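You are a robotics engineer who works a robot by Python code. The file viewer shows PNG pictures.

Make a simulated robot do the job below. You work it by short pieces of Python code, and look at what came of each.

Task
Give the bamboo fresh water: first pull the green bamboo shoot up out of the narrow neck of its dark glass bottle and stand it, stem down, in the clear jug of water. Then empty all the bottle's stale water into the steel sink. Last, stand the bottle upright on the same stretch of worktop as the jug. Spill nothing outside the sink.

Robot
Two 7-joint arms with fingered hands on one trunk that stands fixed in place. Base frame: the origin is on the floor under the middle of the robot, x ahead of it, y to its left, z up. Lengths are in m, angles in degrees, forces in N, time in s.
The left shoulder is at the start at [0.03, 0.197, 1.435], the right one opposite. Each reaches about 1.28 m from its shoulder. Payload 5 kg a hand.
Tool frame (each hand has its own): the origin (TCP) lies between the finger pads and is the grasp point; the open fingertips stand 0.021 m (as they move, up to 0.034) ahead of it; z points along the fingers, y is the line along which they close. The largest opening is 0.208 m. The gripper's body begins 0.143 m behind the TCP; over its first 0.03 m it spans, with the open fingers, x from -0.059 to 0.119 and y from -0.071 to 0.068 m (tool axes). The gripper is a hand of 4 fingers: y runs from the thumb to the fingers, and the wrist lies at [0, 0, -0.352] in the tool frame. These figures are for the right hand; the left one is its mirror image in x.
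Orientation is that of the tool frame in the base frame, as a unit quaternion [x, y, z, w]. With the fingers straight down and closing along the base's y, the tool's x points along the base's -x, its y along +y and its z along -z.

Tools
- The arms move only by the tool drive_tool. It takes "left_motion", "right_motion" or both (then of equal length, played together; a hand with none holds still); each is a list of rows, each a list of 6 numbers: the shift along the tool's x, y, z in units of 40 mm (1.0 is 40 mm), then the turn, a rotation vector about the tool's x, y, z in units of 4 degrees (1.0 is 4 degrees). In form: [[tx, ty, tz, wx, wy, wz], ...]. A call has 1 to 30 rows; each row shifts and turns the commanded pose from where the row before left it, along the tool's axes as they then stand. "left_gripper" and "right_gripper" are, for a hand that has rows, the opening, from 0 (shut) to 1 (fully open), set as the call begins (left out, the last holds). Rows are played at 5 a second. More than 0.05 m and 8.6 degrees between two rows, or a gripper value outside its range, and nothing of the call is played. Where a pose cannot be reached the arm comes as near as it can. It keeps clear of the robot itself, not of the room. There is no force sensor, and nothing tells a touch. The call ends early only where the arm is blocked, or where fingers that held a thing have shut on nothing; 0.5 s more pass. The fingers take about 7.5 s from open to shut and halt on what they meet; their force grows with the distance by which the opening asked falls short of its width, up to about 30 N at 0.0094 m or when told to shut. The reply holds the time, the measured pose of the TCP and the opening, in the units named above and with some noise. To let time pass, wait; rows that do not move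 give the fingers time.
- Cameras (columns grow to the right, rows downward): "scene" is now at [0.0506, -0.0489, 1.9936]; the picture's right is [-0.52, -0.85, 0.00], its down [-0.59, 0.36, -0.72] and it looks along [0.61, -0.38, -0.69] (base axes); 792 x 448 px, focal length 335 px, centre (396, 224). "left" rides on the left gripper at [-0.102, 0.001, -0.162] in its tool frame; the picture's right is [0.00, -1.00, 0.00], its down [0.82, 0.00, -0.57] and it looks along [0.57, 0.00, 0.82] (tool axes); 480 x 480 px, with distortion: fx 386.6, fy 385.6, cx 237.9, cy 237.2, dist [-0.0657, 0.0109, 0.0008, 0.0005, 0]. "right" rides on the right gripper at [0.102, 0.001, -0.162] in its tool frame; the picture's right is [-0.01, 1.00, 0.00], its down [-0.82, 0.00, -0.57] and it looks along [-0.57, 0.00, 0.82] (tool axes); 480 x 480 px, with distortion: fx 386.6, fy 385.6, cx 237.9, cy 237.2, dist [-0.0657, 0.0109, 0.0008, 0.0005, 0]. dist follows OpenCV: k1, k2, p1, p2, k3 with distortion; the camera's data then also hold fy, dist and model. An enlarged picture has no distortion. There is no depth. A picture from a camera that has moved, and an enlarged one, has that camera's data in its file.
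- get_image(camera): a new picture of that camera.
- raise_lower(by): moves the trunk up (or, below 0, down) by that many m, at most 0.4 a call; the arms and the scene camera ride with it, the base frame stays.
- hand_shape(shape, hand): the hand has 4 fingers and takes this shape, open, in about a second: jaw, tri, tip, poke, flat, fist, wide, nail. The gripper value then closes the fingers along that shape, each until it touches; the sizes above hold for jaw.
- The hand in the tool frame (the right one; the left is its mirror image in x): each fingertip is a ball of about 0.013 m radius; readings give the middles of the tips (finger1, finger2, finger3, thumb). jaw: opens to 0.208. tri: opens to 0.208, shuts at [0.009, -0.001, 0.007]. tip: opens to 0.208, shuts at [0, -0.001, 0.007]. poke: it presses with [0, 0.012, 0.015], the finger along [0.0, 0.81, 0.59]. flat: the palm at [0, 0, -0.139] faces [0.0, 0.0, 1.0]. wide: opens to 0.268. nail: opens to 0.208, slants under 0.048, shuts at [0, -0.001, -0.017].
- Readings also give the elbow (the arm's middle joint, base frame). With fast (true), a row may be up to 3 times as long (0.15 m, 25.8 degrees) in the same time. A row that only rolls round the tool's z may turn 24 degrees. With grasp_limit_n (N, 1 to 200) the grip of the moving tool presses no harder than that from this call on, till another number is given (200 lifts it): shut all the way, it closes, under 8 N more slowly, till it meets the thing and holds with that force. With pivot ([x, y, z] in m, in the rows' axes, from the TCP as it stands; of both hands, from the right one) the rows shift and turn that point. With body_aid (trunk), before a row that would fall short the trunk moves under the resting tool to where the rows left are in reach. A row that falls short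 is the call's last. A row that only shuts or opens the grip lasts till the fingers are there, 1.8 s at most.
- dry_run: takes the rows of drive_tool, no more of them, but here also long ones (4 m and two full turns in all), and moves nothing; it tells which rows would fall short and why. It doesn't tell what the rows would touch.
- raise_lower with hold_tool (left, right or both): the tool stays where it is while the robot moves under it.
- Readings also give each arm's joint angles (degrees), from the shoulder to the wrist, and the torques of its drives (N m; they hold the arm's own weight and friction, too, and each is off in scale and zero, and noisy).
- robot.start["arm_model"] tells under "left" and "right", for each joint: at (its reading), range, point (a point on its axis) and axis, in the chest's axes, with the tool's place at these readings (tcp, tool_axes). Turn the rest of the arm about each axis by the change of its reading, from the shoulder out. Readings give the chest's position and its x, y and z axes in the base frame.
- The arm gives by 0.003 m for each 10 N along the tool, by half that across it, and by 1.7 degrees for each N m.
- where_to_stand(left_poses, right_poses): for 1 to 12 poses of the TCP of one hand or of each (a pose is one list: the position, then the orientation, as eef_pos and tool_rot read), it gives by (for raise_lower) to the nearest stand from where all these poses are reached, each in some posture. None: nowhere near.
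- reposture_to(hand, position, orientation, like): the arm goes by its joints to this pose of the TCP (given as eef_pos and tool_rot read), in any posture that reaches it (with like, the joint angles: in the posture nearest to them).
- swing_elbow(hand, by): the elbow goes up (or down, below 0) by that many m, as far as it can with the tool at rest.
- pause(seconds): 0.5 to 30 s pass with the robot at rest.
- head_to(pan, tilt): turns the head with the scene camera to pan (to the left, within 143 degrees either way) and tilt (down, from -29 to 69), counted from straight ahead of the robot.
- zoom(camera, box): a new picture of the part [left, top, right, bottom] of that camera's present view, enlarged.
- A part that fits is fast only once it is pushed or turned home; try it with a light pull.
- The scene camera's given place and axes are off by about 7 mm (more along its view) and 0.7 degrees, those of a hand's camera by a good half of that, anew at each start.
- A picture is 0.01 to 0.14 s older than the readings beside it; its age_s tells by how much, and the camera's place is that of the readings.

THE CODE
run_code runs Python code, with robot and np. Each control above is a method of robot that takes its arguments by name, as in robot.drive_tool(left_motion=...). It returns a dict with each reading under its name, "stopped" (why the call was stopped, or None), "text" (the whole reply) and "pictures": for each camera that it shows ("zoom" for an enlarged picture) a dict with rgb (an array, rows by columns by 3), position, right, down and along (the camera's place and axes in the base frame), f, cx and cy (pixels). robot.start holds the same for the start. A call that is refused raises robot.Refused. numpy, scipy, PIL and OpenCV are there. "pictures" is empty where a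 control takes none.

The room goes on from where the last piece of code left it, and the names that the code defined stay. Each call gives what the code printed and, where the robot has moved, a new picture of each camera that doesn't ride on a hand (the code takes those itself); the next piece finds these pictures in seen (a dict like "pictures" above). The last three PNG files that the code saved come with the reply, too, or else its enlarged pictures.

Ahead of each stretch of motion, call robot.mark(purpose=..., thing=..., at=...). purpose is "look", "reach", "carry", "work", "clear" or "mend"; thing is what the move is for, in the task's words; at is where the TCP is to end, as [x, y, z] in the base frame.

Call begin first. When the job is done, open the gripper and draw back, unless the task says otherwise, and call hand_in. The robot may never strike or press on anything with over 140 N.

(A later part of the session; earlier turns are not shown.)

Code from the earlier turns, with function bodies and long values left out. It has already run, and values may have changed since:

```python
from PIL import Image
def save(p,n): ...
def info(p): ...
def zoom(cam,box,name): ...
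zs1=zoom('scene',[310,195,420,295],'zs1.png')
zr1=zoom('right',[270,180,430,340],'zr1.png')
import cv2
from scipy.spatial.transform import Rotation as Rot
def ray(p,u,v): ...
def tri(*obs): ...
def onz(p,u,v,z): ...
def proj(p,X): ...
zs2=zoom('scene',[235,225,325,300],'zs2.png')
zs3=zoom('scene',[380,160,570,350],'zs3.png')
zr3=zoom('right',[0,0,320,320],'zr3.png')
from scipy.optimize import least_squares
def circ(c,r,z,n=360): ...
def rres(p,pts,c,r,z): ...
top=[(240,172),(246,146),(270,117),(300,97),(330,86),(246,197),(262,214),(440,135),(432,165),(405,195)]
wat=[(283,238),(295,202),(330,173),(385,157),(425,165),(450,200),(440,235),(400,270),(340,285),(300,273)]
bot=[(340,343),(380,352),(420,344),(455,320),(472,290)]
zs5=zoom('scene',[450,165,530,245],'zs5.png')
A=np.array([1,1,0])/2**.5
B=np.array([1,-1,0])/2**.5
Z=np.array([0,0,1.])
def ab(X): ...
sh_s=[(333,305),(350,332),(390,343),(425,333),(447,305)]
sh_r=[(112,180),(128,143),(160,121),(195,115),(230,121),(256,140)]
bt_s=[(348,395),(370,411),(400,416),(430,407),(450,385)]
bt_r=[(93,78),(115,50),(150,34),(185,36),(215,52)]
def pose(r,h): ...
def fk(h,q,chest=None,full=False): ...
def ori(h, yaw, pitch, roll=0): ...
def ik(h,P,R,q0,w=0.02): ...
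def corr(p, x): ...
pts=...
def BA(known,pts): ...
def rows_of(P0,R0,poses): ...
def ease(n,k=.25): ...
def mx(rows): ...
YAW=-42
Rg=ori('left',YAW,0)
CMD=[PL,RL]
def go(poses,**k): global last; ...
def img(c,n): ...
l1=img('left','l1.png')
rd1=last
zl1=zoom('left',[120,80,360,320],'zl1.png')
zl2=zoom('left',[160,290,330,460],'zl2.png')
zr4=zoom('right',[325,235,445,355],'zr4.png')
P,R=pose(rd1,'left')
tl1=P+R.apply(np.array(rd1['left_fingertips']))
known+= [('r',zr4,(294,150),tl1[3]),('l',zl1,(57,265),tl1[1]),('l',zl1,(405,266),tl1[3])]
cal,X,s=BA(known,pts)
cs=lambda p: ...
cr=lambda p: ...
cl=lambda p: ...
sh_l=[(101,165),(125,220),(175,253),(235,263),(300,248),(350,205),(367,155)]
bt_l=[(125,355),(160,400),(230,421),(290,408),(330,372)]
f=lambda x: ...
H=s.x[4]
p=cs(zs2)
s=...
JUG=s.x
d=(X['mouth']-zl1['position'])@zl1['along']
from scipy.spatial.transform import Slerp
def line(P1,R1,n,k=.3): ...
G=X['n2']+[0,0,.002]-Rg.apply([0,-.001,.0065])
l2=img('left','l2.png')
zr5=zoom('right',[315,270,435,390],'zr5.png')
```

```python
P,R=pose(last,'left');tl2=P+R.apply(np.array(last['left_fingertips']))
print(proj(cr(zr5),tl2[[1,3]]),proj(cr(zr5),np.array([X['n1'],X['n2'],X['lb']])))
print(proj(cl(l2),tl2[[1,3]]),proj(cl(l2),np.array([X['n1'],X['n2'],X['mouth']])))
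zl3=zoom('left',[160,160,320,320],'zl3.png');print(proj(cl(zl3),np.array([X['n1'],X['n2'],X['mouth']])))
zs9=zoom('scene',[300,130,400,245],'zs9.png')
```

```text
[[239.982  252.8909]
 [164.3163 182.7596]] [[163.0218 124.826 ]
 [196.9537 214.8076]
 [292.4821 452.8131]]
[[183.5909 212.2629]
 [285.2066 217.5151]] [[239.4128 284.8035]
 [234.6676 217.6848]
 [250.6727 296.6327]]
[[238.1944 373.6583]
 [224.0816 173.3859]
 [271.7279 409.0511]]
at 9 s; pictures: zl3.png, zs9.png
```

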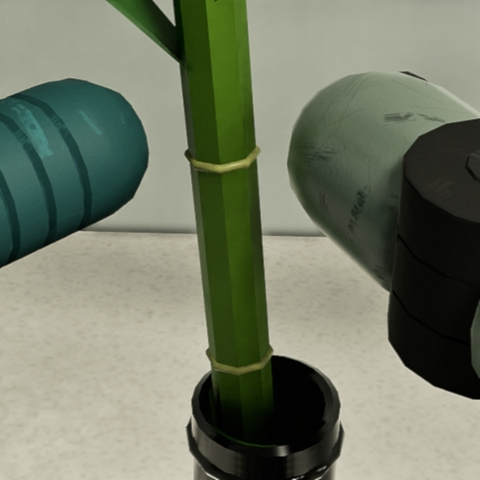

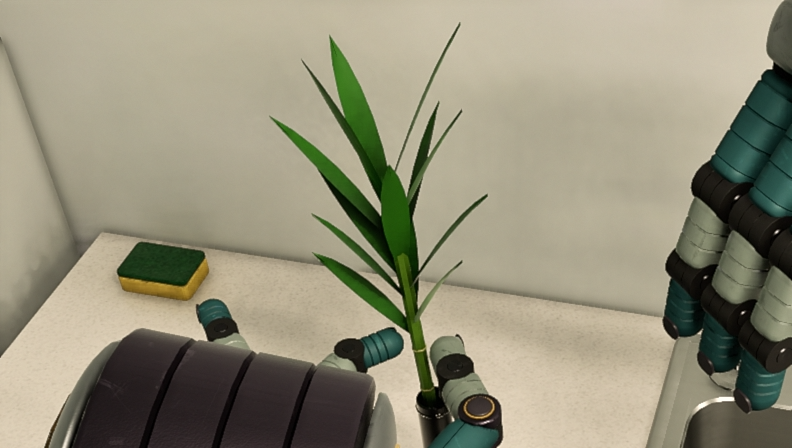

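```python
n2,e=tri((cl(zl3),223,155),(cs(zs9),421,349),(cr(zr5),186,219));print(n2,e,R.inv().apply(n2-P))
print(tri((cl(zl3),223,155),(cr(zr5),186,219)), tri((cl(zl3),73,153),(cr(zr5),243,255)),tri((cl(zl3),375,160),(cr(zr5),157,182)),tl2[[1,3]])
print('lb',tri((cs(zs9),403,256),(cr(zr5),274,464)),X['lb'])
print('mouth',tri((cl(zl3),266,402),(cr(zr1),244,343)))
```

```text
[ 0.8122 -0.3491  1.2242] [0.0011, 0.0009, 0.0007] [ 0.0023 -0.0026  0.0129]
(array([ 0.8126, -0.3487,  1.2241]), [0.0008, 0.0008]) (array([ 0.8262, -0.3259,  1.2286]), [0.0002, 0.0002]) (array([ 0.7906, -0.364 ,  1.2265]), [0.0011, 0.0011]) [[ 0.8271 -0.3264  1.2269]
 [ 0.7893 -0.3617  1.2267]]
lb (array([ 0.8164, -0.3466,  1.3241]), [0.0, 0.0]) [ 0.8101 -0.3421  1.3244]
mouth (array([ 0.8033, -0.352 ,  1.169 ]), [0.001, 0.001])
at 9 s; pictures: none, as the robot has not moved
```

```python
G=CMD[0]+Rg.apply([0,-.0005,.005])
robot.mark(purpose='reach',thing='green bamboo shoot',at=[float(v) for v in G])
go([(G,Rg)],left_gripper=0.085)
go([(G,Rg)],left_gripper=0.0,grasp_limit_n=10)
l3=img('left','l3.png');zr6=zoom('right',[315,270,435,390],'zr6.png');zs10=zoom('scene',[300,130,400,245],'zs10.png')
```

```text
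stopped None t 9.3 P [ 0.809  -0.3432  1.2279] err [0.0006 0.0008 0.0018] [ 0.05 -0.1  -0.2 ] gap 0.017
 q [-48.5, 75.1, -30.5, 104.9, -7.1, -76.7, 105.1] tq [-17.93, -55.78, -7.04, -13.91, 1.28, -4.3, -0.06] el [0.3613, -0.0923, 1.6326] chest [0.0051, -0.0037, 1.4342]
 tips [[-0.0364, 0.1595, -0.0148], [0.0001, 0.0149, 0.0058], [0.0367, 0.1566, -0.0116], [0.0, -0.0209, 0.0044]]
stopped None t 10.7 P [ 0.8091 -0.3432  1.2278] err [0.0007 0.0008 0.0017] [ 0.03  0.08 -0.28] gap 0.0096
 q [-48.5, 75.1, -30.5, 104.9, -7.1, -76.7, 105.1] tq [-17.62, -55.51, -6.72, -14.28, 1.26, -4.5, -0.06] el [0.3613, -0.0923, 1.6326] chest [0.0052, -0.0037, 1.4342]
 tips [[-0.0368, 0.1448, -0.0066], [0.0004, 0.0144, 0.0075], [0.0371, 0.1456, -0.0062], [0.0004, -0.0201, 0.0053]]
at 11 s; pictures: scene, l3.png, zr6.png, zs10.png
```

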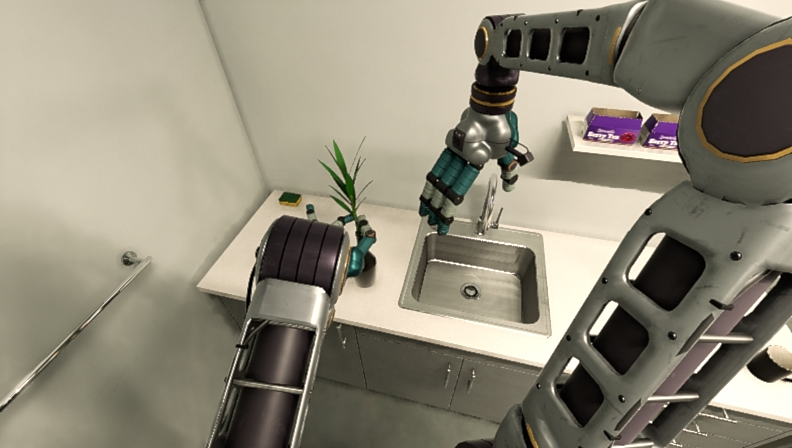

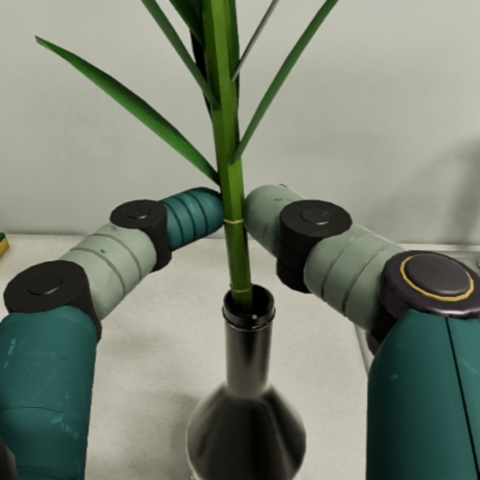

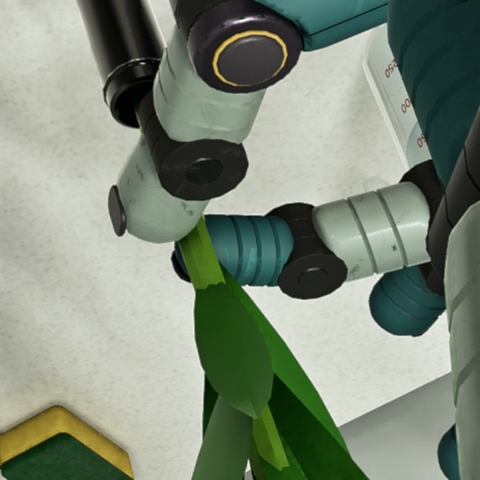

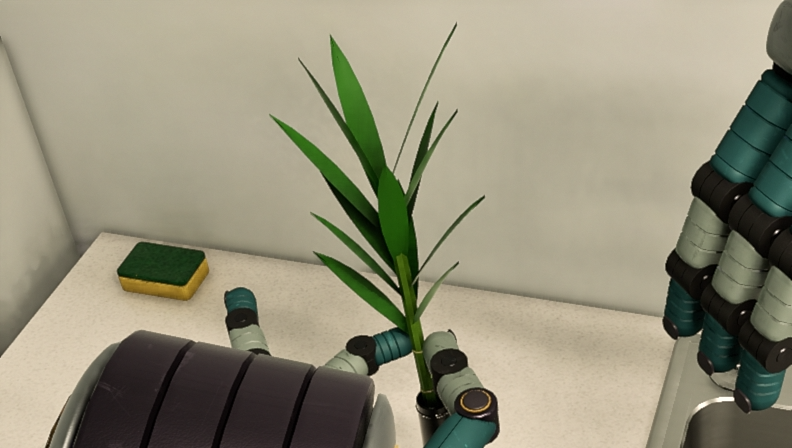

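```python
P,R=pose(last,'left')
u=np.array([.045,.027,1]);u/=np.linalg.norm(u)
S=np.array([.8126,-.3488,1.2278])   # stem at pinch
s_t=CMD[1].inv().apply(S-CMD[0]);print(s_t)
rv=np.cross(u,Z);M=np.array([.8028,-.3519,0])
poses=[]
for s in ease(10):
    dz=.15*s;k=min(1,dz/.04);Rk=Rot.from_rotvec(rv*k)*Rg
    Sk=S+k*np.r_[M[:2]-S[:2],0]+Z*dz
    poses.append((Sk-Rk.apply(s_t),Rk))
print(robot.dry_run(left_motion=rows_of(*CMD,poses+[(poses[-1][0]+Z*.15,poses[-1][1])]))['text'])
robot.mark(purpose='work',thing='green bamboo shoot',at=[float(v) for v in poses[-1][0]+Z*.14])
go(poses)
l4=img('left','l4.png');r4=img('right','r4.png');zs11=zoom('scene',[290,90,430,290],'zs11.png')
```

```text
[-0.0017 -0.0008  0.0064]
every row is in reach
left fingertips at the last pose, as now bent (base frame): [[0.889, -0.236, 1.571], [0.814, -0.34, 1.528], [0.893, -0.234, 1.497], [0.789, -0.364, 1.526]]
stopped None t 13.1 P [ 0.7986 -0.3461  1.3775] err [-0.      0.0009  0.0014] [-0.04 -0.08 -0.23] gap 0.0095
 q [-55.8, 60.4, -34.5, 111.3, -9.8, -68.2, 104.0] tq [-16.56, -50.06, -6.8, -16.98, 1.44, -4.36, -0.06] el [0.2949, -0.0575, 1.7451] chest [0.0047, -0.0034, 1.4336]
 tips [[-0.036, 0.1251, 0.0058], [0.0004, 0.0144, 0.0075], [0.0378, 0.1253, 0.0061], [0.0004, -0.0201, 0.0053]]
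at 13 s; pictures: scene, l4.png, r4.png, zs11.png
```

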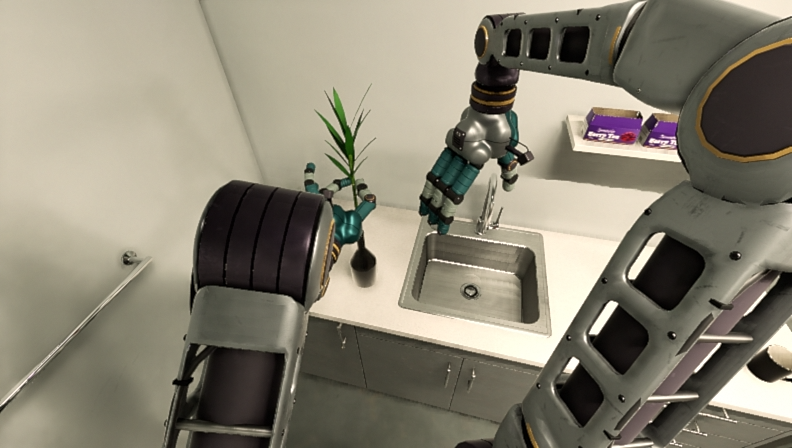

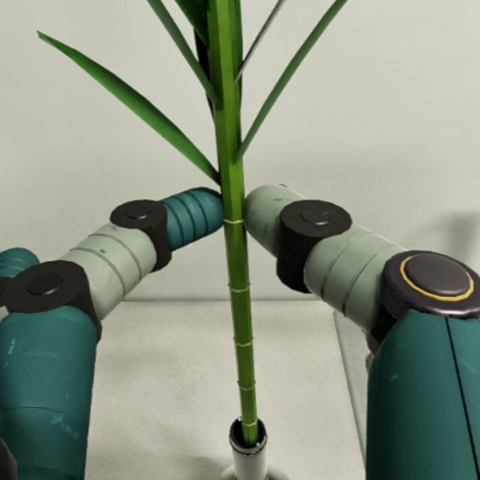

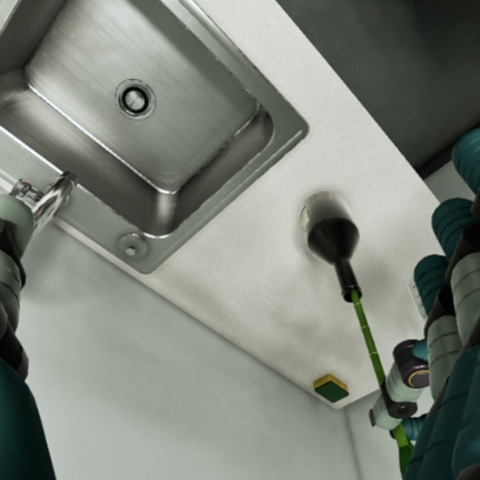

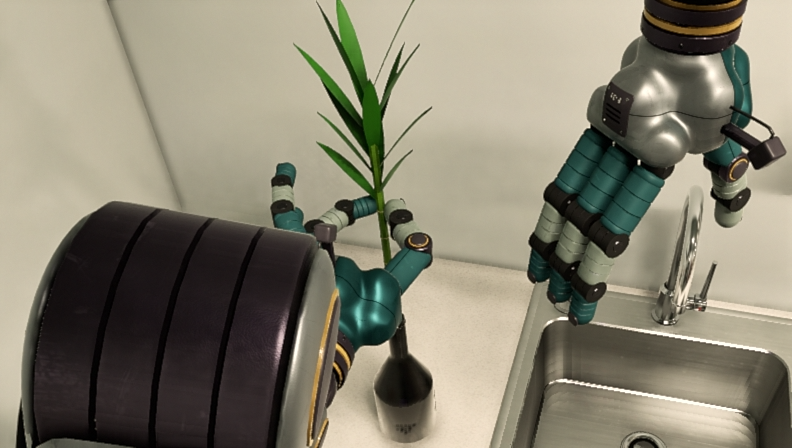

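```python
go(line(CMD[0]+Z*.135,CMD[1],8));rd5=last
l5=img('left','l5.png');zr7=zoom('right',[300,265,460,425],'zr7.png');zl5=zoom('left',[170,330,320,480],'zl5.png')
```

```text
stopped None t 15.2 P [ 0.7987 -0.3475  1.5121] err [ 0.0001 -0.0005  0.001 ] [-0.04 -0.08 -0.23] gap 0.0095
 q [-60.8, 47.8, -37.6, 111.1, -14.4, -55.3, 105.6] tq [-15.5, -44.94, -5.3, -21.02, 1.34, -4.46, -0.09] el [0.2375, 0.004, 1.8187] chest [0.0034, -0.0029, 1.4331]
 tips [[-0.036, 0.1251, 0.0058], [0.0004, 0.0144, 0.0075], [0.0378, 0.1253, 0.0061], [0.0004, -0.0201, 0.0053]]
at 15 s; pictures: scene, l5.png, zr7.png, zl5.png
```

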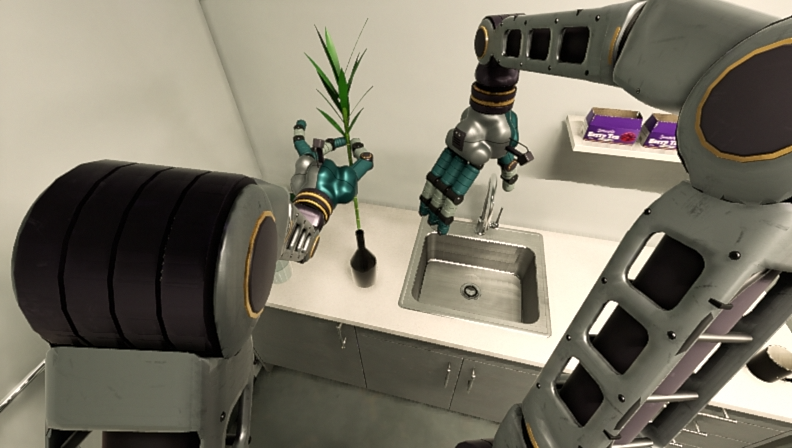

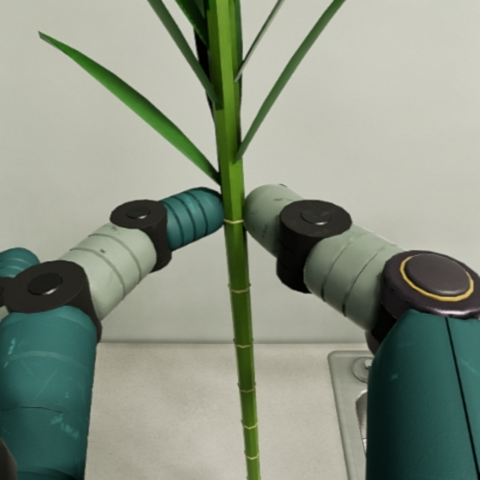

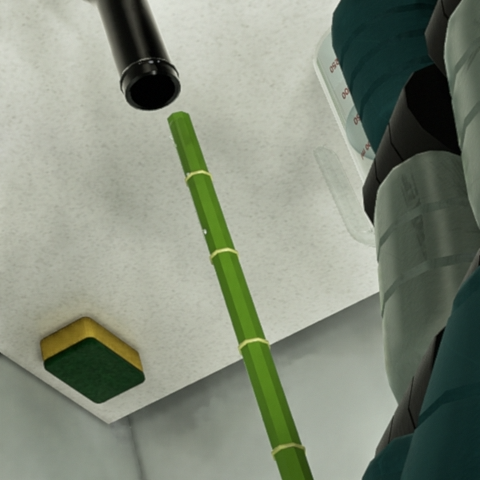

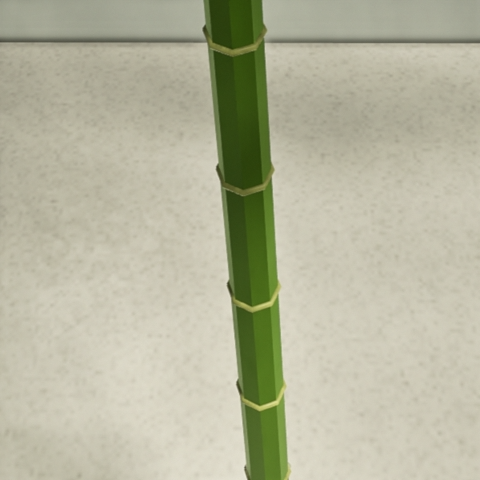

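```python
zs12=zoom('scene',[330,190,390,250],'zs12.png')
for a,b in (((261,393),(254,349)),((254,292),(289,454)),((268,474),(223,257))): print(tri((cl(zl5),*a),(cr(zr7),*b)))
```

```text
(array([ 0.786 , -0.3428,  1.3305]), [0.0127, 0.0127])
(array([ 0.7867, -0.3432,  1.3738]), [0.0137, 0.0137])
(array([ 0.7858, -0.3432,  1.286 ]), [0.0109, 0.0109])
at 15 s; pictures: zs12.png
```

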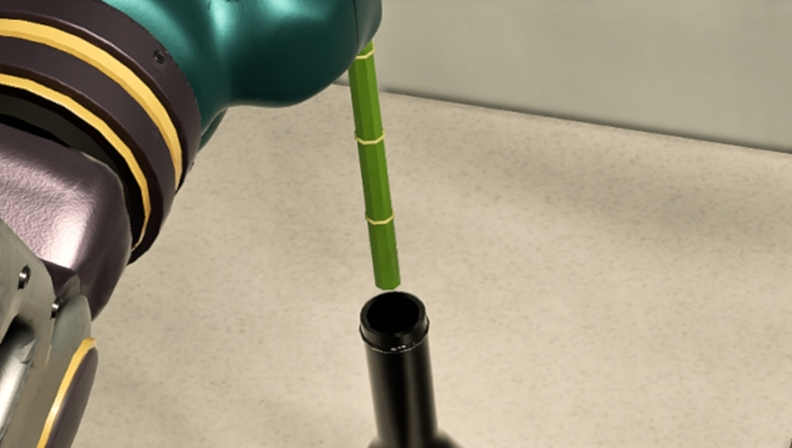

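```python
F,e=tri((cs(zs12),388,281),(cr(zr7),179,121));print('foot',F,e)
print(tri((cs(zs12),380,216),(cr(zr7),199,181)),tri((cs(zs12),370,136),(cr(zr7),224,258)),'mouth',tri((cs(zs12),394,313),(cr(zr7),152,89)))
for a,b in (((261,393),(289,454)),((268,474),(254,349))): print(tri((cl(zl5),*a),(cr(zr7),*b)))
P,R=pose(rd5,'left');f_t=CMD[1].inv().apply(F-P);s_t=np.array([0,-.002,.0064]);print(f_t,np.linalg.norm(f_t-s_t))
u_t=(s_t-f_t)/np.linalg.norm(s_t-f_t);print(CMD[1].apply(u_t))
J=np.r_[JUG[:2],0]
def overlay(p,curves,name):
    im=p['rgb'].copy()
    for c in curves:
        for u,v in proj(p,c):
            if 0<=u<im.shape[1] and 0<=v<im.shape[0]: cv2.circle(im,(int(round(u)),int(round(v))),1,(255,0,0),-1)
    Image.fromarray(im).save(name)
overlay(cr(zr7),[circ(J,JUG[2],JUG[3],40),circ(J,JUG[6],H,40)],'o1.png')
overlay(cs(zs2),[circ(J,JUG[2],JUG[3],40),circ(J,JUG[6],H,40)],'o2.png')
print('spout',onz(cs(zs2),325,243,JUG[3])-J,'handle',onz(cs(zs2),352,100,JUG[3]-.015)-J)
```

```text
foot [ 0.7929 -0.3471  1.2039] [0.0006, 0.0006]
(array([ 0.7942, -0.3476,  1.2428]), [0.0009, 0.0009]) (array([ 0.7961, -0.3485,  1.287 ]), [0.0008, 0.0008]) mouth (array([ 0.8015, -0.3518,  1.1725]), [0.0003, 0.0003])
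(array([ 0.7769, -0.3381,  1.3735]), [0.0229, 0.0229])
(array([ 0.7774, -0.3386,  1.3309]), [0.0204, 0.0204])
[ 0.3075 -0.019  -0.0092] 0.3083697273958417
[ 0.0298 -0.0199  0.9994]
spout [-0.0666  0.0285  1.0569] handle [ 0.0555 -0.0198  1.0419]
at 15 s; pictures: o1.png, o2.png
```

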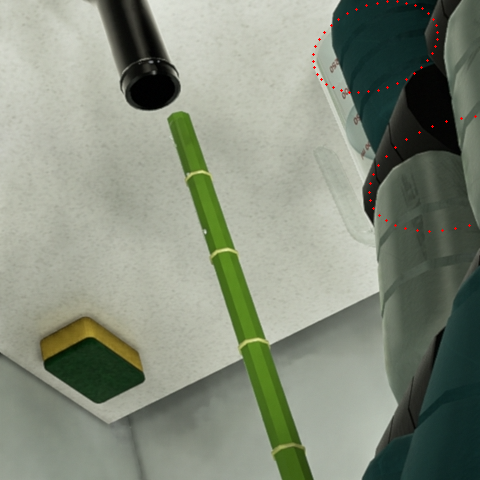

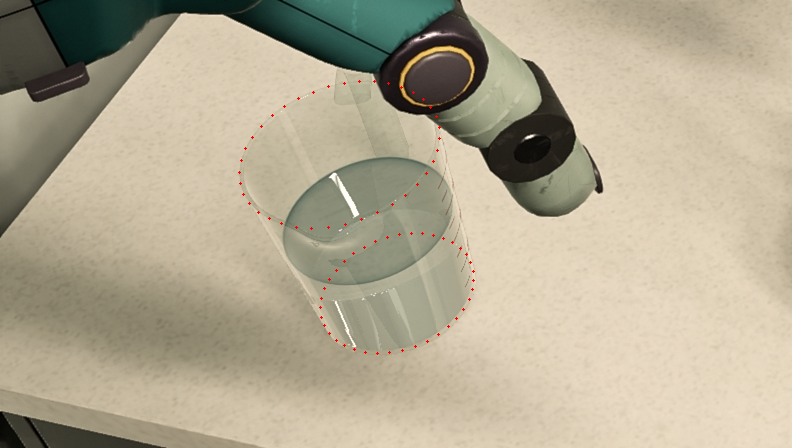

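```python
from scipy.interpolate import PchipInterpolator
H=0.914
LY=-35;D=np.array([np.cos(np.radians(LY)),np.sin(np.radians(LY)),0]);N=np.cross(Z,D)
R0=CMD[1];u0=R0.apply(u_t);rv0=np.cross(u0,Z)
def bam(foot,lean,k=1):
    R=Rot.from_rotvec(N*np.radians(lean))*Rot.from_euler('z',(LY-YAW)*k,degrees=True)*Rot.from_rotvec(rv0*k)*R0
    return foot-R.apply(f_t),R
def resample(dense,n,k=.25,w=.25):
    L=np.r_[0,np.cumsum([np.hypot(np.linalg.norm(b[0]-a[0]),w*(a[1].inv()*b[1]).magnitude()) for a,b in zip(dense,dense[1:])])];L/=L[-1]
    sl=Slerp(L,Rot.concatenate([d[1] for d in dense]));Ps=np.array([d[0] for d in dense])
    return [(np.array([np.interp(s,L,Ps[:,i]) for i in range(3)]),sl(min(s,1))) for s in ease(n,k)]
def bez(p,s): return (1-s)**3*p[0]+3*s*(1-s)**2*p[1]+3*s*s*(1-s)*p[2]+s**3*p[3]
F0=CMD[0]+R0.apply(f_t);F1=J+.005*D+Z*1.07;F2=J-.03*D+Z*(H+.022)
dense=[bam(bez([F0,F0+np.r_[(J-F0)[:2]*.5,0],F1+Z*.12+.01*D,F1],s),10*s*s,s) for s in np.linspace(0,1,60)]
dense+=[bam(F1+(F2-F1)*s+D*.012*s*(1-s),10+17*s) for s in np.linspace(0,1,30)[1:]]
poses=resample(dense,26);rows=rows_of(*CMD,poses);print(mx(rows))
for P,R in poses[::2]:
    f=P+R.apply(f_t);print(P,f,np.linalg.norm((f-J)[:2]).round(3))
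fin=bam(J-.04*D+Z*(H+.007),34)
d=robot.dry_run(left_motion=rows_of(*CMD,poses+[fin]));print(d['text'],fin[0])
```

```text
(np.float64(0.02816897279123334), np.float64(2.6458478220318553))
[ 0.8006 -0.3442  1.5111] [ 0.7949 -0.3439  1.2029] 0.34
[ 0.8158 -0.3232  1.5109] [ 0.8105 -0.3231  1.2028] 0.314
[ 0.8438 -0.2866  1.5099] [ 0.8384 -0.2865  1.2018] 0.268
[ 0.8788 -0.2436  1.5068] [ 0.8725 -0.2429  1.1986] 0.212
[ 0.9157 -0.2017  1.5002] [ 0.9072 -0.1993  1.1921] 0.157
[ 0.9536 -0.1621  1.488 ] [ 0.9412 -0.1569  1.1801] 0.103
[ 0.9912 -0.1272  1.4661] [ 0.9725 -0.1174  1.1586] 0.053
[ 1.0233 -0.1033  1.4285] [ 0.9953 -0.0866  1.122 ] 0.016
[ 1.0404 -0.0989  1.377 ] [ 1.0011 -0.0738  1.0723] 0.005
[ 1.0562 -0.1099  1.3292] [ 0.9944 -0.0691  1.03  ] 0.003
[ 1.0695 -0.1192  1.2809] [ 0.9861 -0.0632  0.9895] 0.013
[ 1.0785 -0.1255  1.24  ] [ 0.978  -0.0576  0.9567] 0.023
[ 1.0828 -0.1285  1.2165] [ 0.9729 -0.0541  0.9384] 0.029
every row is in reach
left fingertips at the last pose, as now bent (base frame): [[1.196, -0.057, 1.216], [1.117, -0.134, 1.178], [1.167, -0.032, 1.153], [1.094, -0.16, 1.178]] [ 1.102 -0.142  1.18 ]
at 15 s; pictures: scene
```

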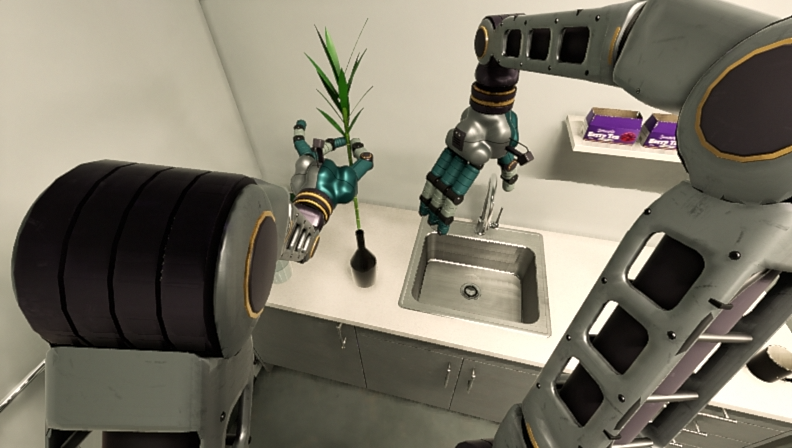

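```python
robot.mark(purpose='carry',thing='green bamboo shoot',at=[float(v) for v in fin[0]])
go(poses);rd6=last
l6=img('left','l6.png');zr8=zoom('right',[340,250,480,390],'zr8.png');zs13=zoom('scene',[235,195,325,295],'zs13.png')
```

```text
stopped None t 20.9 P [ 1.0848 -0.1283  1.2145] err [0.0015 0.0006 0.001 ] [ 0.22 -0.06 -0.05] gap 0.0087
 q [-28.0, 71.2, -38.4, 70.6, -52.7, -35.7, 140.1] tq [-24.69, -63.78, -6.68, -21.93, 2.19, -2.12, -0.05] el [0.4512, 0.0577, 1.6171] chest [0.0056, -0.003, 1.4348]
 tips [[-0.036, 0.1251, 0.0058], [-0.0001, 0.016, 0.0091], [0.0378, 0.1253, 0.0061], [0.0004, -0.0186, 0.0056]]
at 21 s; pictures: scene, l6.png, zr8.png, zs13.png
```

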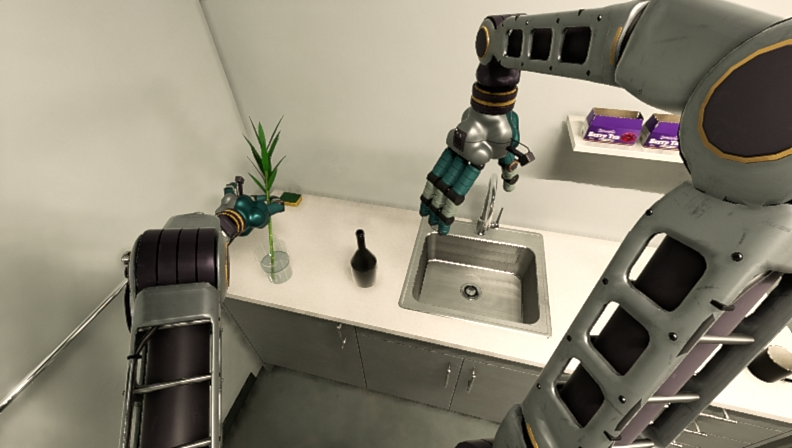

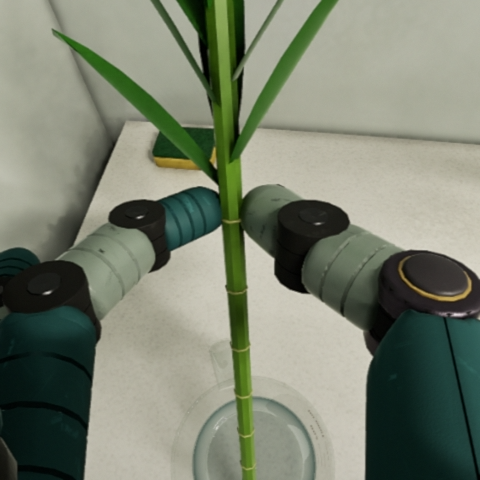

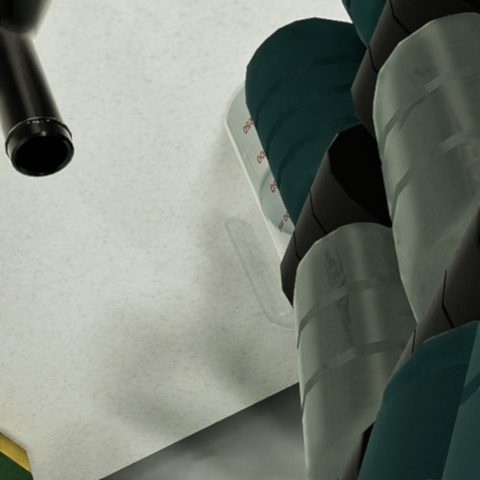

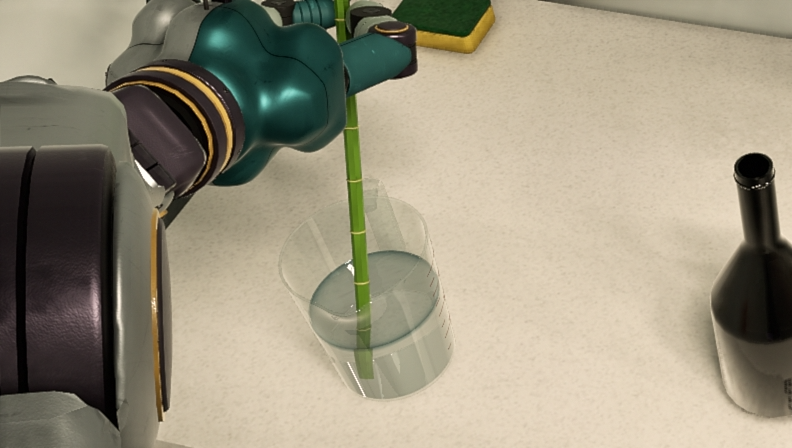

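```python
zl6=zoom('left',[165,310,335,480],'zl6.png')
def fitstem(obs):
    def f(x):
        u=np.r_[x[3:5],1];u/=np.linalg.norm(u);r=[]
        for p,uv,k in obs:
            o,d=ray(p,*uv);r.append(np.cross(x[:3]+u*(0 if k<0 else .039+.0443*k)-o,d))
        return np.concatenate(r)
    s=least_squares(f,[1,-.06,.93,.3,-.2]);u=np.r_[s.x[3:5],1];u/=np.linalg.norm(u);return s.x[:3],u,np.abs(s.fun).max()
obs=[(cs(zs13),uv,k) for uv,k in(((366,374),-1),((364,329),0),((361,281),1),((359,230),2),((355,178),3),((352,125),4))]
obs+=[(cl(l6),uv,k) for uv,k in(((231,219),6),((237,290),5),((241,347),4),((244,393),3),((247,432),2),((249,465),1))]
F,u,e=fitstem(obs);print(F,u,e,'lean',np.degrees(np.arccos(u[2])),'foot d,n',(F-J)@D,(F-J)@N,u@N)
overlay(cl(zl6),[circ(J,JUG[2],JUG[3],60),circ(J,JUG[4],JUG[5],60)],'o1.png')
```

```text
[ 0.9635 -0.0428  0.9467] [ 0.4096 -0.2901  0.8649] 0.0011631751133392614 lean 30.12516114771876 foot d,n -0.04342025897470323 0.003805044276450081 -0.002702235609455739
at 21 s; pictures: zl6.png, o1.png
```

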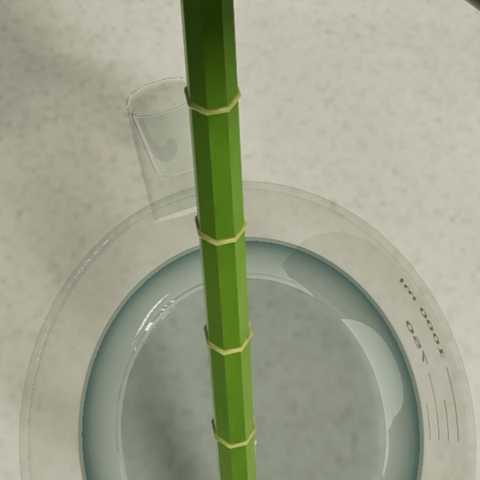

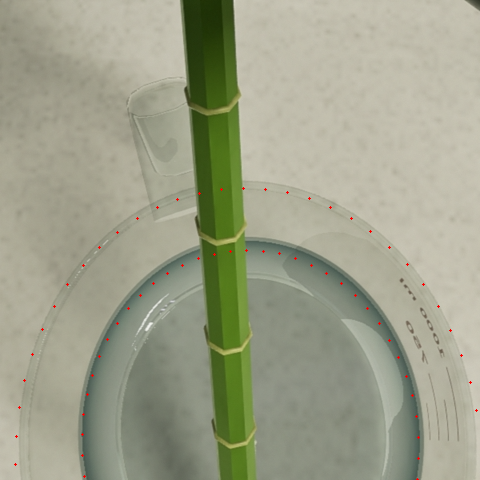

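```python
top_l=[(20,440),(26,370),(58,292),(108,235),(250,181),(330,198),(400,247),(453,320),(477,400)]
wat_l=[(80,440),(96,350),(150,274),(250,238),(330,261),(390,325),(424,440)]
p=cs(zs2);pl=cl(zl6)
s=least_squares(lambda x: rres(p,top,x[:2],x[2],x[3])+rres(p,wat,x[:2],x[4],x[5])+rres(p,bot,x[:2],x[6],x[7])+rres(pl,top_l,x[:2],x[2],x[3])+rres(pl,wat_l,x[:2],x[4],x[5]),np.r_[JUG,H]);print('jug',s.x,np.abs(s.fun).max());JUG2=s.x
J2=np.r_[s.x[:2],0];print((J2-J)@D,(J2-J)@N)
P,R=pose(rd6,'left')
ol=[(cl(zl6),uv,k) for uv,k in(((212,95),4),((221,226),3),((228,336),2),((235,429),1))]+obs[6:8]
for o in (ol,ol+obs[:6]):
    F,u,e=fitstem(o);print(F,u,e,'lean',np.degrees(np.arccos(u[2])),'foot d,n',(F-J2)@D,(F-J2)@N,u@N,'k6 tool',R.inv().apply(F+.3048*u-P))
print('nominal',P+R.apply(f_t),proj(cs(zs13),P+R.apply(f_t)))
P5,R5=pose(rd5,'left')
o5=[(cl(zl5),uv,k) for uv,k in(((235,35),4),((245,174),3),((254,291),2),((261,392),1))]+[(cl(l5),(234,218),6),(cl(l5),(240,286),5)]
F,u,e=fitstem(o5);print(R5.inv().apply(F-P5),f_t,R5.inv().apply(F+.3048*u-P5))
for z in (.935,.94,.945): f=onz(cs(zs13),366,374,z);print(z,(f-J2)@D,(f-J2)@N)
```

```text
jug [ 0.9982 -0.0717  0.0603  1.0558  0.0531  0.991   0.05    0.9152] 0.00207855330535036
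0.0016535724425179247 7.838660784181125e-05
[ 0.9659 -0.0446  0.9443] [ 0.4011 -0.2803  0.8721] 0.0007200930918135895 lean 29.299294052616997 foot d,n -0.042009675199931075 0.0036283540765976196 0.00042728173062196517 k6 tool [0.0025 0.0004 0.0052]
[ 0.9649 -0.0427  0.9454] [ 0.4079 -0.2914  0.8653] 0.0013832963065820714 lean 30.082743613037767 foot d,n -0.04391154609951073 0.004606767545557757 -0.004757440384586781 k6 tool [ 0.0027 -0.0003  0.0072]
nominal [ 0.9741 -0.0518  0.9372] [[377.1059 366.1528]]
[ 0.3058 -0.0199 -0.0142] [ 0.3075 -0.019  -0.0092] [ 0.0021 -0.0008  0.0032]
0.935 -0.038394819599250445 0.010407600480091497
0.94 -0.041955064994912444 0.007864468879573512
0.945 -0.04551531039057463 0.005321337279055392
at 21 s; pictures: none, as the robot has not moved
```

```python
Fc=J2-.0415*D+.004*N+Z*.9435;Ft=J2-.039*D+.001*N+Z*.923
dR=Rot.from_rotvec(N*np.radians(33.4-29.4))
Pt=Ft+dR.apply(CMD[0]-Fc);Rt=dR*CMD[1]
robot.mark(purpose='carry',thing='green bamboo shoot',at=[float(v) for v in Pt])
go(line(Pt,Rt,7));rd7=last
l7=img('left','l7.png');zl7=zoom('left',[165,310,335,480],'zl7.png');zs14=zoom('scene',[235,195,325,295],'zs14.png')
```

```text
stopped None t 22.8 P [ 1.0991 -0.1426  1.1832] err [0.0003 0.0008 0.0009] [-0.35 -0.23  0.04] gap 0.0087
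 q [-26.7, 74.9, -37.9, 63.2, -61.5, -31.3, 150.4] tq [-24.62, -65.39, -6.06, -21.9, 2.08, -1.21, -0.1] el [0.4628, 0.054, 1.5873] chest [0.0056, -0.003, 1.4344]
 tips [[-0.036, 0.1251, 0.0058], [-0.0001, 0.016, 0.0091], [0.0378, 0.1253, 0.0061], [0.0004, -0.0186, 0.0056]]
at 23 s; pictures: scene, l7.png, zl7.png, zs14.png
```

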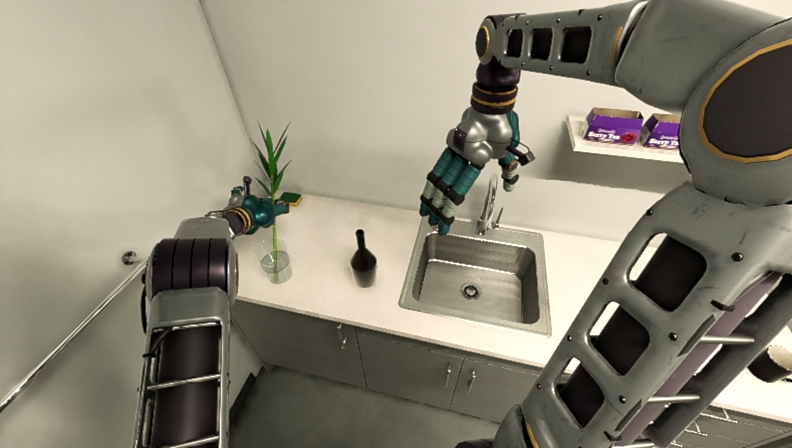

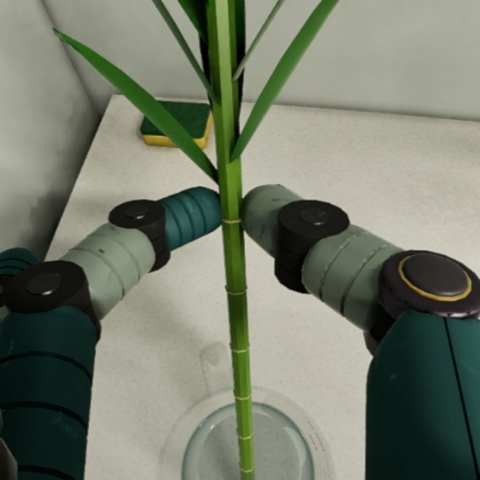

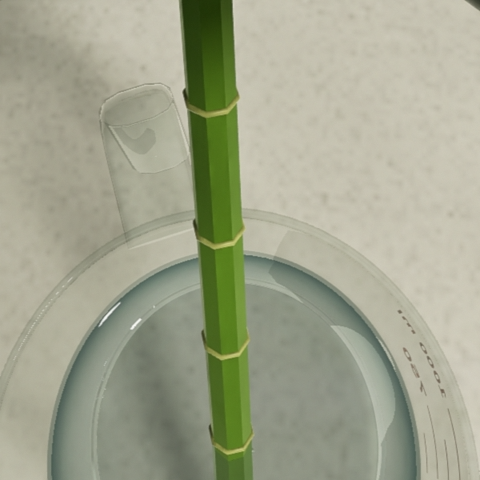

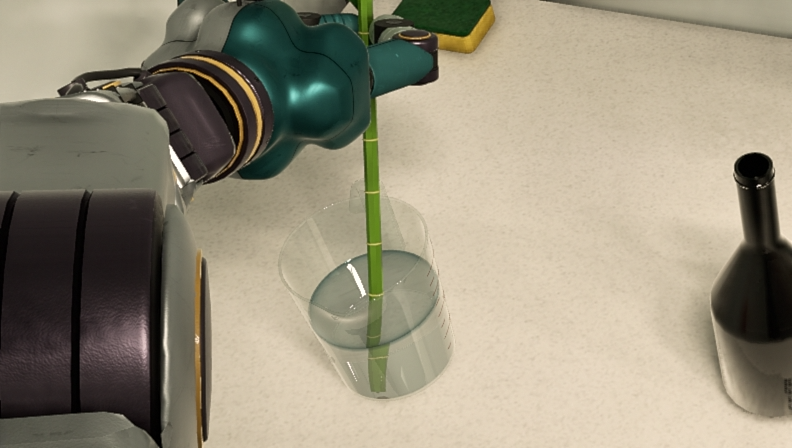

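```python
robot.mark(purpose='clear',thing='green bamboo shoot',at=[float(v) for v in CMD[0]-CMD[1].apply([0,0,.12])])
go([tuple(CMD)],left_gripper=0.2)
l8=img('left','l8.png');zs15=zoom('scene',[200,110,360,295],'zs15.png');zs16=zoom('scene',[235,195,325,295],'zs16.png')
```

```text
stopped None t 24.2 P [ 1.0991 -0.1425  1.1832] err [0.0003 0.0009 0.0009] [-0.16 -0.18 -0.02] gap 0.0414
 q [-26.7, 74.9, -37.9, 63.2, -61.5, -31.2, 150.3] tq [-24.48, -64.65, -6.41, -22.52, 1.8, -1.23, 0.01] el [0.462, 0.0517, 1.5867] chest [0.0057, -0.0031, 1.4344]
 tips [[-0.0371, 0.1629, -0.0179], [0.0003, 0.0327, 0.0082], [0.037, 0.1616, -0.0184], [0.0001, -0.0351, 0.0045]]
at 24 s; pictures: scene, l8.png, zs15.png, zs16.png
```

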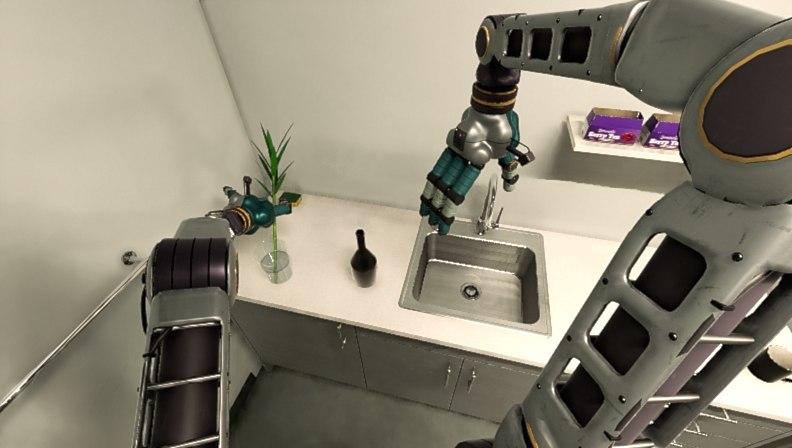

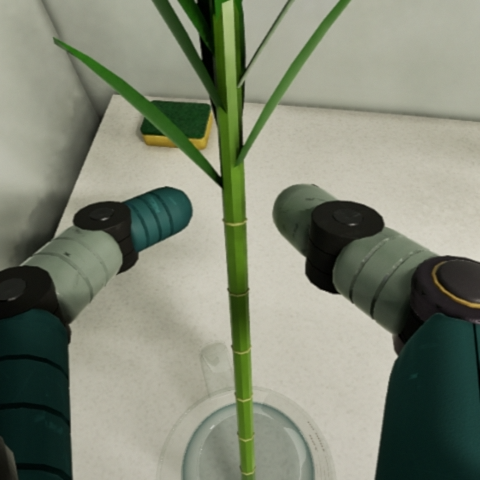

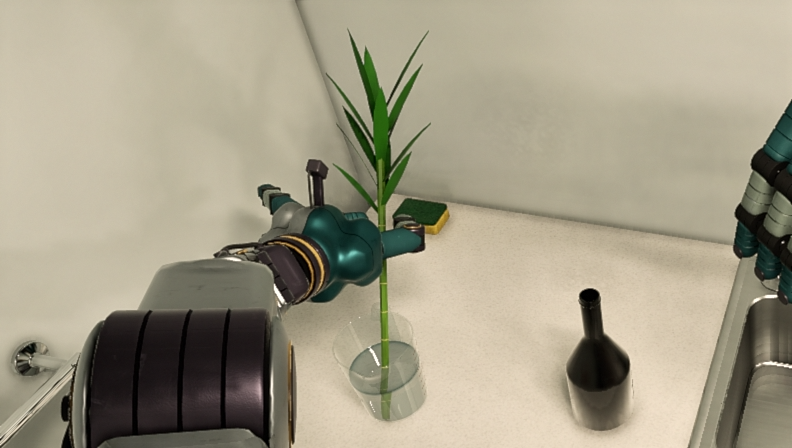

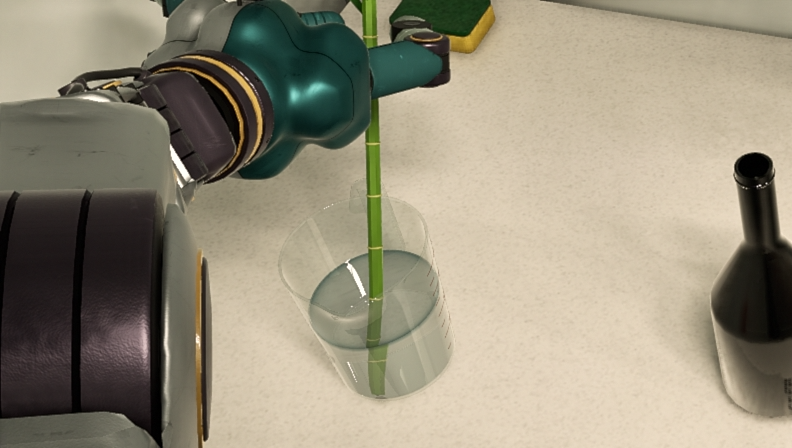

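```python
H=0.915
for n,(u,v) in dict(left1=(252,300),left2=(275,190),front1=(280,338),front2=(515,385),right=(543,290),back=(420,188)).items(): print(n,ab(onz(cs(zs3),u,v,H)))
for n,(u,v) in dict(left=(340,283),front=(330,70),back=(150,300)).items(): print('r',n,ab(onz(cr(zr3),u,v,H)))
print('edge',ab(onz(cr(zr3),408,0,H)),ab(onz(cr(zr3),480,89,H)))
def W(a,b,z): return A*a+B*b+Z*z
BC=np.array([.8016,-.3518,0]);Rb=ori('left',-45,15)
Gb=BC+Z*.974-Rb.apply([0,-.001,.004]);preb=Gb-Rb.apply([0,0,.115]);print(ab(Gb),ab(preb))
P0,R0=CMD
way=np.array([P0,P0-R0.apply([0,0,.06]),W(.62,.755,1.235),W(.47,.70,1.20),W(.355,.69,1.11),preb])
t=np.r_[0,np.cumsum(np.linalg.norm(np.diff(way,axis=0),axis=1))];t/=t[-1]
from scipy.interpolate import CubicSpline
cs_=CubicSpline(t,way,bc_type='natural');sl=Slerp([0,1],Rot.concatenate([R0,Rb]))
sm=lambda x:(lambda y:y*y*(3-2*y))(np.clip(x,0,1))
dense=[(cs_(s),sl(sm((s-.1)/.9))) for s in np.linspace(0,1,100)]
toB=resample(dense,20);print(mx(rows_of(*CMD,toB)))
for P,R in toB: print(ab(P))
m_t=Rb.inv().apply(BC+Z*1.170-Gb);ub_t=Rb.inv().apply(Z)
def pourpose(yaw,pitch,roll,m):
    R=ori('left',yaw,pitch,roll);return W(*m)-R.apply(m_t),R
keys=[pourpose(-42,15,30,(.08,.88,1.205)),pourpose(-39,14,60,(.02,.91,1.15)),pourpose(-37,12,90,(.0,.915,1.06)),pourpose(-36,8,120,(.005,.915,.985)),pourpose(-36,3,160,(.025,.905,.95))]
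q=np.array(last['left_joint angles'])
for P,R in toB[3::4]+[(Gb,Rb)]+keys:
    q,e=ik('left',P,R,q);print(ab(P),'tilt',np.degrees(np.arccos(np.clip(R.apply(ub_t)[2],-1,1))).round(0),ab(R.apply(ub_t)).round(2),q.round(0),fk('left',q,full=True)[2][3].round(2))
print(robot.dry_run(left_motion=rows_of(*CMD,toB+[(Gb,Rb)]+keys))['text'])
```

```text
left1 [0.1239 0.8151 0.915 ]
left2 [0.1313 1.064  0.915 ]
front1 [0.0672 0.7553 0.915 ]
front2 [-0.2854  0.7562  0.915 ]
right [-0.335   0.9437  0.915 ]
back [-0.128   1.1297  0.915 ]
r left [0.1282 0.9158 0.915 ]
r front [-0.0637  0.731   0.915 ]
r back [-0.0457  1.126   0.915 ]
edge [-0.0503  0.6245  0.915 ] [0.0717 0.6242 0.915 ]
[0.3191 0.8117 0.975 ] [0.3191 0.7006 1.0048]
(np.float64(0.03534320205373252), np.float64(1.5352073243813709))
[0.6751 0.8736 1.185 ]
[0.6735 0.8596 1.193 ]
[0.6696 0.8377 1.2048]
[0.6603 0.8103 1.2177]
[0.6436 0.7814 1.2285]
[0.6205 0.7555 1.2349]
[0.5918 0.7351 1.2356]
[0.5601 0.7208 1.231 ]
[0.5276 0.711  1.2224]
[0.4953 0.7042 1.2109]
[0.4636 0.699  1.197 ]
[0.4329 0.6948 1.1807]
[0.4038 0.6917 1.1615]
[0.3775 0.6899 1.1385]
[0.3556 0.69   1.111 ]
[0.3401 0.692  1.0799]
[0.3301 0.6951 1.05  ]
[0.3239 0.698  1.0258]
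[0.3203 0.7    1.0102]
[0.3191 0.7006 1.0048]
[0.6603 0.8103 1.2177] tilt 13.0 [-0.01  0.23  0.97] [-31.  67. -40.  78. -57. -36. 142.] [0.43 0.06 1.65]
[0.5601 0.7208 1.231 ] tilt 10.0 [-0.01  0.18  0.98] [-40.  60. -44. 104. -42. -49. 125.] [0.38 0.03 1.72]
[0.4329 0.6948 1.1807] tilt 5.0 [-0.01  0.09  1.  ] [-46.  65. -41. 116. -27. -64. 113.] [ 0.36 -0.03  1.7 ]
[0.3401 0.692  1.0799] tilt 1.0 [-0.    0.01  1.  ] [-45.  79. -33. 115. -16. -77. 106.] [ 0.38 -0.08  1.6 ]
[0.3191 0.7006 1.0048] tilt 0.0 [ 0. -0.  1.] [-43.  87. -30. 109. -12. -80. 104.] [ 0.4  -0.1   1.53]
[0.3191 0.8117 0.975 ] tilt 0.0 [ 0. -0.  1.] [-41.  93. -29.  90. -11. -66. 106.] [ 0.4  -0.11  1.48]
[0.1755 0.8778 1.035 ] tilt 29.0 [-0.48 -0.01  0.88] [-63.  95. -33.  87.   9. -54.  81.] [ 0.26 -0.22  1.5 ]
[0.1859 0.9153 1.0477] tilt 58.0 [-0.85 -0.05  0.53] [-70. 102. -45.  81.  16. -46.  63.] [ 0.21 -0.25  1.46]
[0.1939 0.9341 1.0513] tilt 87.0 [-0.99 -0.12  0.05] [-76. 112. -57.  76.  22. -40.  45.] [ 0.17 -0.26  1.39]
[0.1758 0.9483 1.0731] tilt 116.0 [-0.88 -0.19 -0.44] [-80. 118. -64.  74.  32. -36.  18.] [ 0.14 -0.26  1.35]
[0.0968 0.9503 1.1256] tilt 153.0 [-0.37 -0.25 -0.89] [-88. 118. -64.  74.  44. -34. -29.] [ 0.08 -0.27  1.35]
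every row is in reach
left fingertips at the last pose, as now bent (base frame): [[0.631, -0.727, 1.148], [0.73, -0.634, 1.138], [0.648, -0.708, 1.218], [0.765, -0.579, 1.114]]
at 24 s; pictures: scene
```

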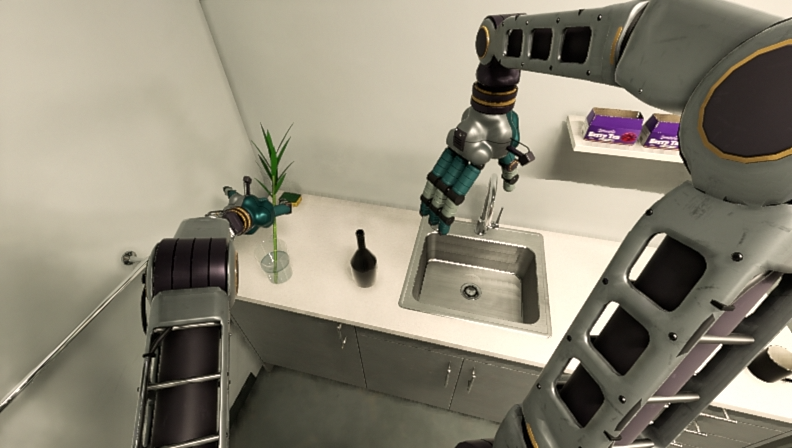

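```python
keys=[pourpose(-45,15,30,(.08,.88,1.21)),pourpose(-45,15,60,(.025,.915,1.155)),pourpose(-45,14,90,(.01,.92,1.065)),pourpose(-46,11,120,(.015,.92,.99)),pourpose(-48,7,165,(.035,.90,.96))]
q=np.array([-41,93,-29,90,-11,-66,106.])
for P,R in keys:
    q,e=ik('left',P,R,q);print(ab(P),'tilt',np.degrees(np.arccos(np.clip(R.apply(ub_t)[2],-1,1))).round(0),ab(R.apply(ub_t)).round(2),q.round(0),fk('left',q,full=True)[2][3].round(2))
d=robot.dry_run(left_motion=rows_of(*CMD,toB+[(Gb,Rb)]+keys))['text'];print(d)
assert 'every row is in reach' in d
robot.mark(purpose='reach',thing='dark glass bottle',at=[float(v) for v in Gb])
go(toB,left_gripper=0.75)
r=robot.hand_shape(shape='jaw',hand='left');print(r['time_s'],r['left_finger_gap'],r['left_fingertips']);rd9=r
l9=img('left','l9.png');r9=img('right','r9.png')
```

```text
[0.1755 0.8828 1.04  ] tilt 29.0 [-0.48 -0.03  0.88] [-62.  95. -34.  87.   4. -55.  84.] [ 0.27 -0.21  1.5 ]
[0.1895 0.9359 1.0523] tilt 58.0 [-0.84 -0.12  0.53] [-66. 102. -46.  77.   4. -47.  68.] [ 0.25 -0.23  1.46]
[0.1993 0.9656 1.0547] tilt 86.0 [-0.97 -0.25  0.06] [-69. 110. -59.  71.   7. -44.  51.] [ 0.22 -0.24  1.4 ]
[0.1773 0.9869 1.0749] tilt 115.0 [-0.83 -0.36 -0.42] [-72. 118. -70.  67.  13. -41.  31.] [ 0.2  -0.24  1.34]
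[0.0794 0.9711 1.1361] tilt 153.0 [-0.23 -0.38 -0.89] [-84. 118. -71.  74.  18. -41. -12.] [ 0.11 -0.27  1.35]
every row is in reach
left fingertips at the last pose, as now bent (base frame): [[0.609, -0.729, 1.146], [0.726, -0.658, 1.145], [0.629, -0.722, 1.217], [0.772, -0.61, 1.128]]
stopped None t 28.8 P [ 0.7218 -0.2684  1.0063] err [0.0008 0.0014 0.0015] [0.   0.12 0.07] gap 0.1544
 q [-41.5, 86.2, -28.5, 109.6, -12.9, -80.0, 101.9] tq [-17.74, -51.76, -5.17, -8.24, 0.97, -4.13, -0.03] el [0.4023, -0.0889, 1.5294] chest [0.0049, -0.0028, 1.4336]
 tips [[-0.0372, 0.164, -0.0201], [0.0003, 0.0896, 0.0091], [0.0379, 0.1642, -0.019], [0.0007, -0.0929, 0.0057]]
29.7 0.2065 [[-0.0374, 0.1168, 0.0086], [-0.0002, 0.1158, 0.0075], [0.0371, 0.1171, 0.0081], [0.0008, -0.1192, 0.0053]]
at 30 s; pictures: scene, l9.png, r9.png
```

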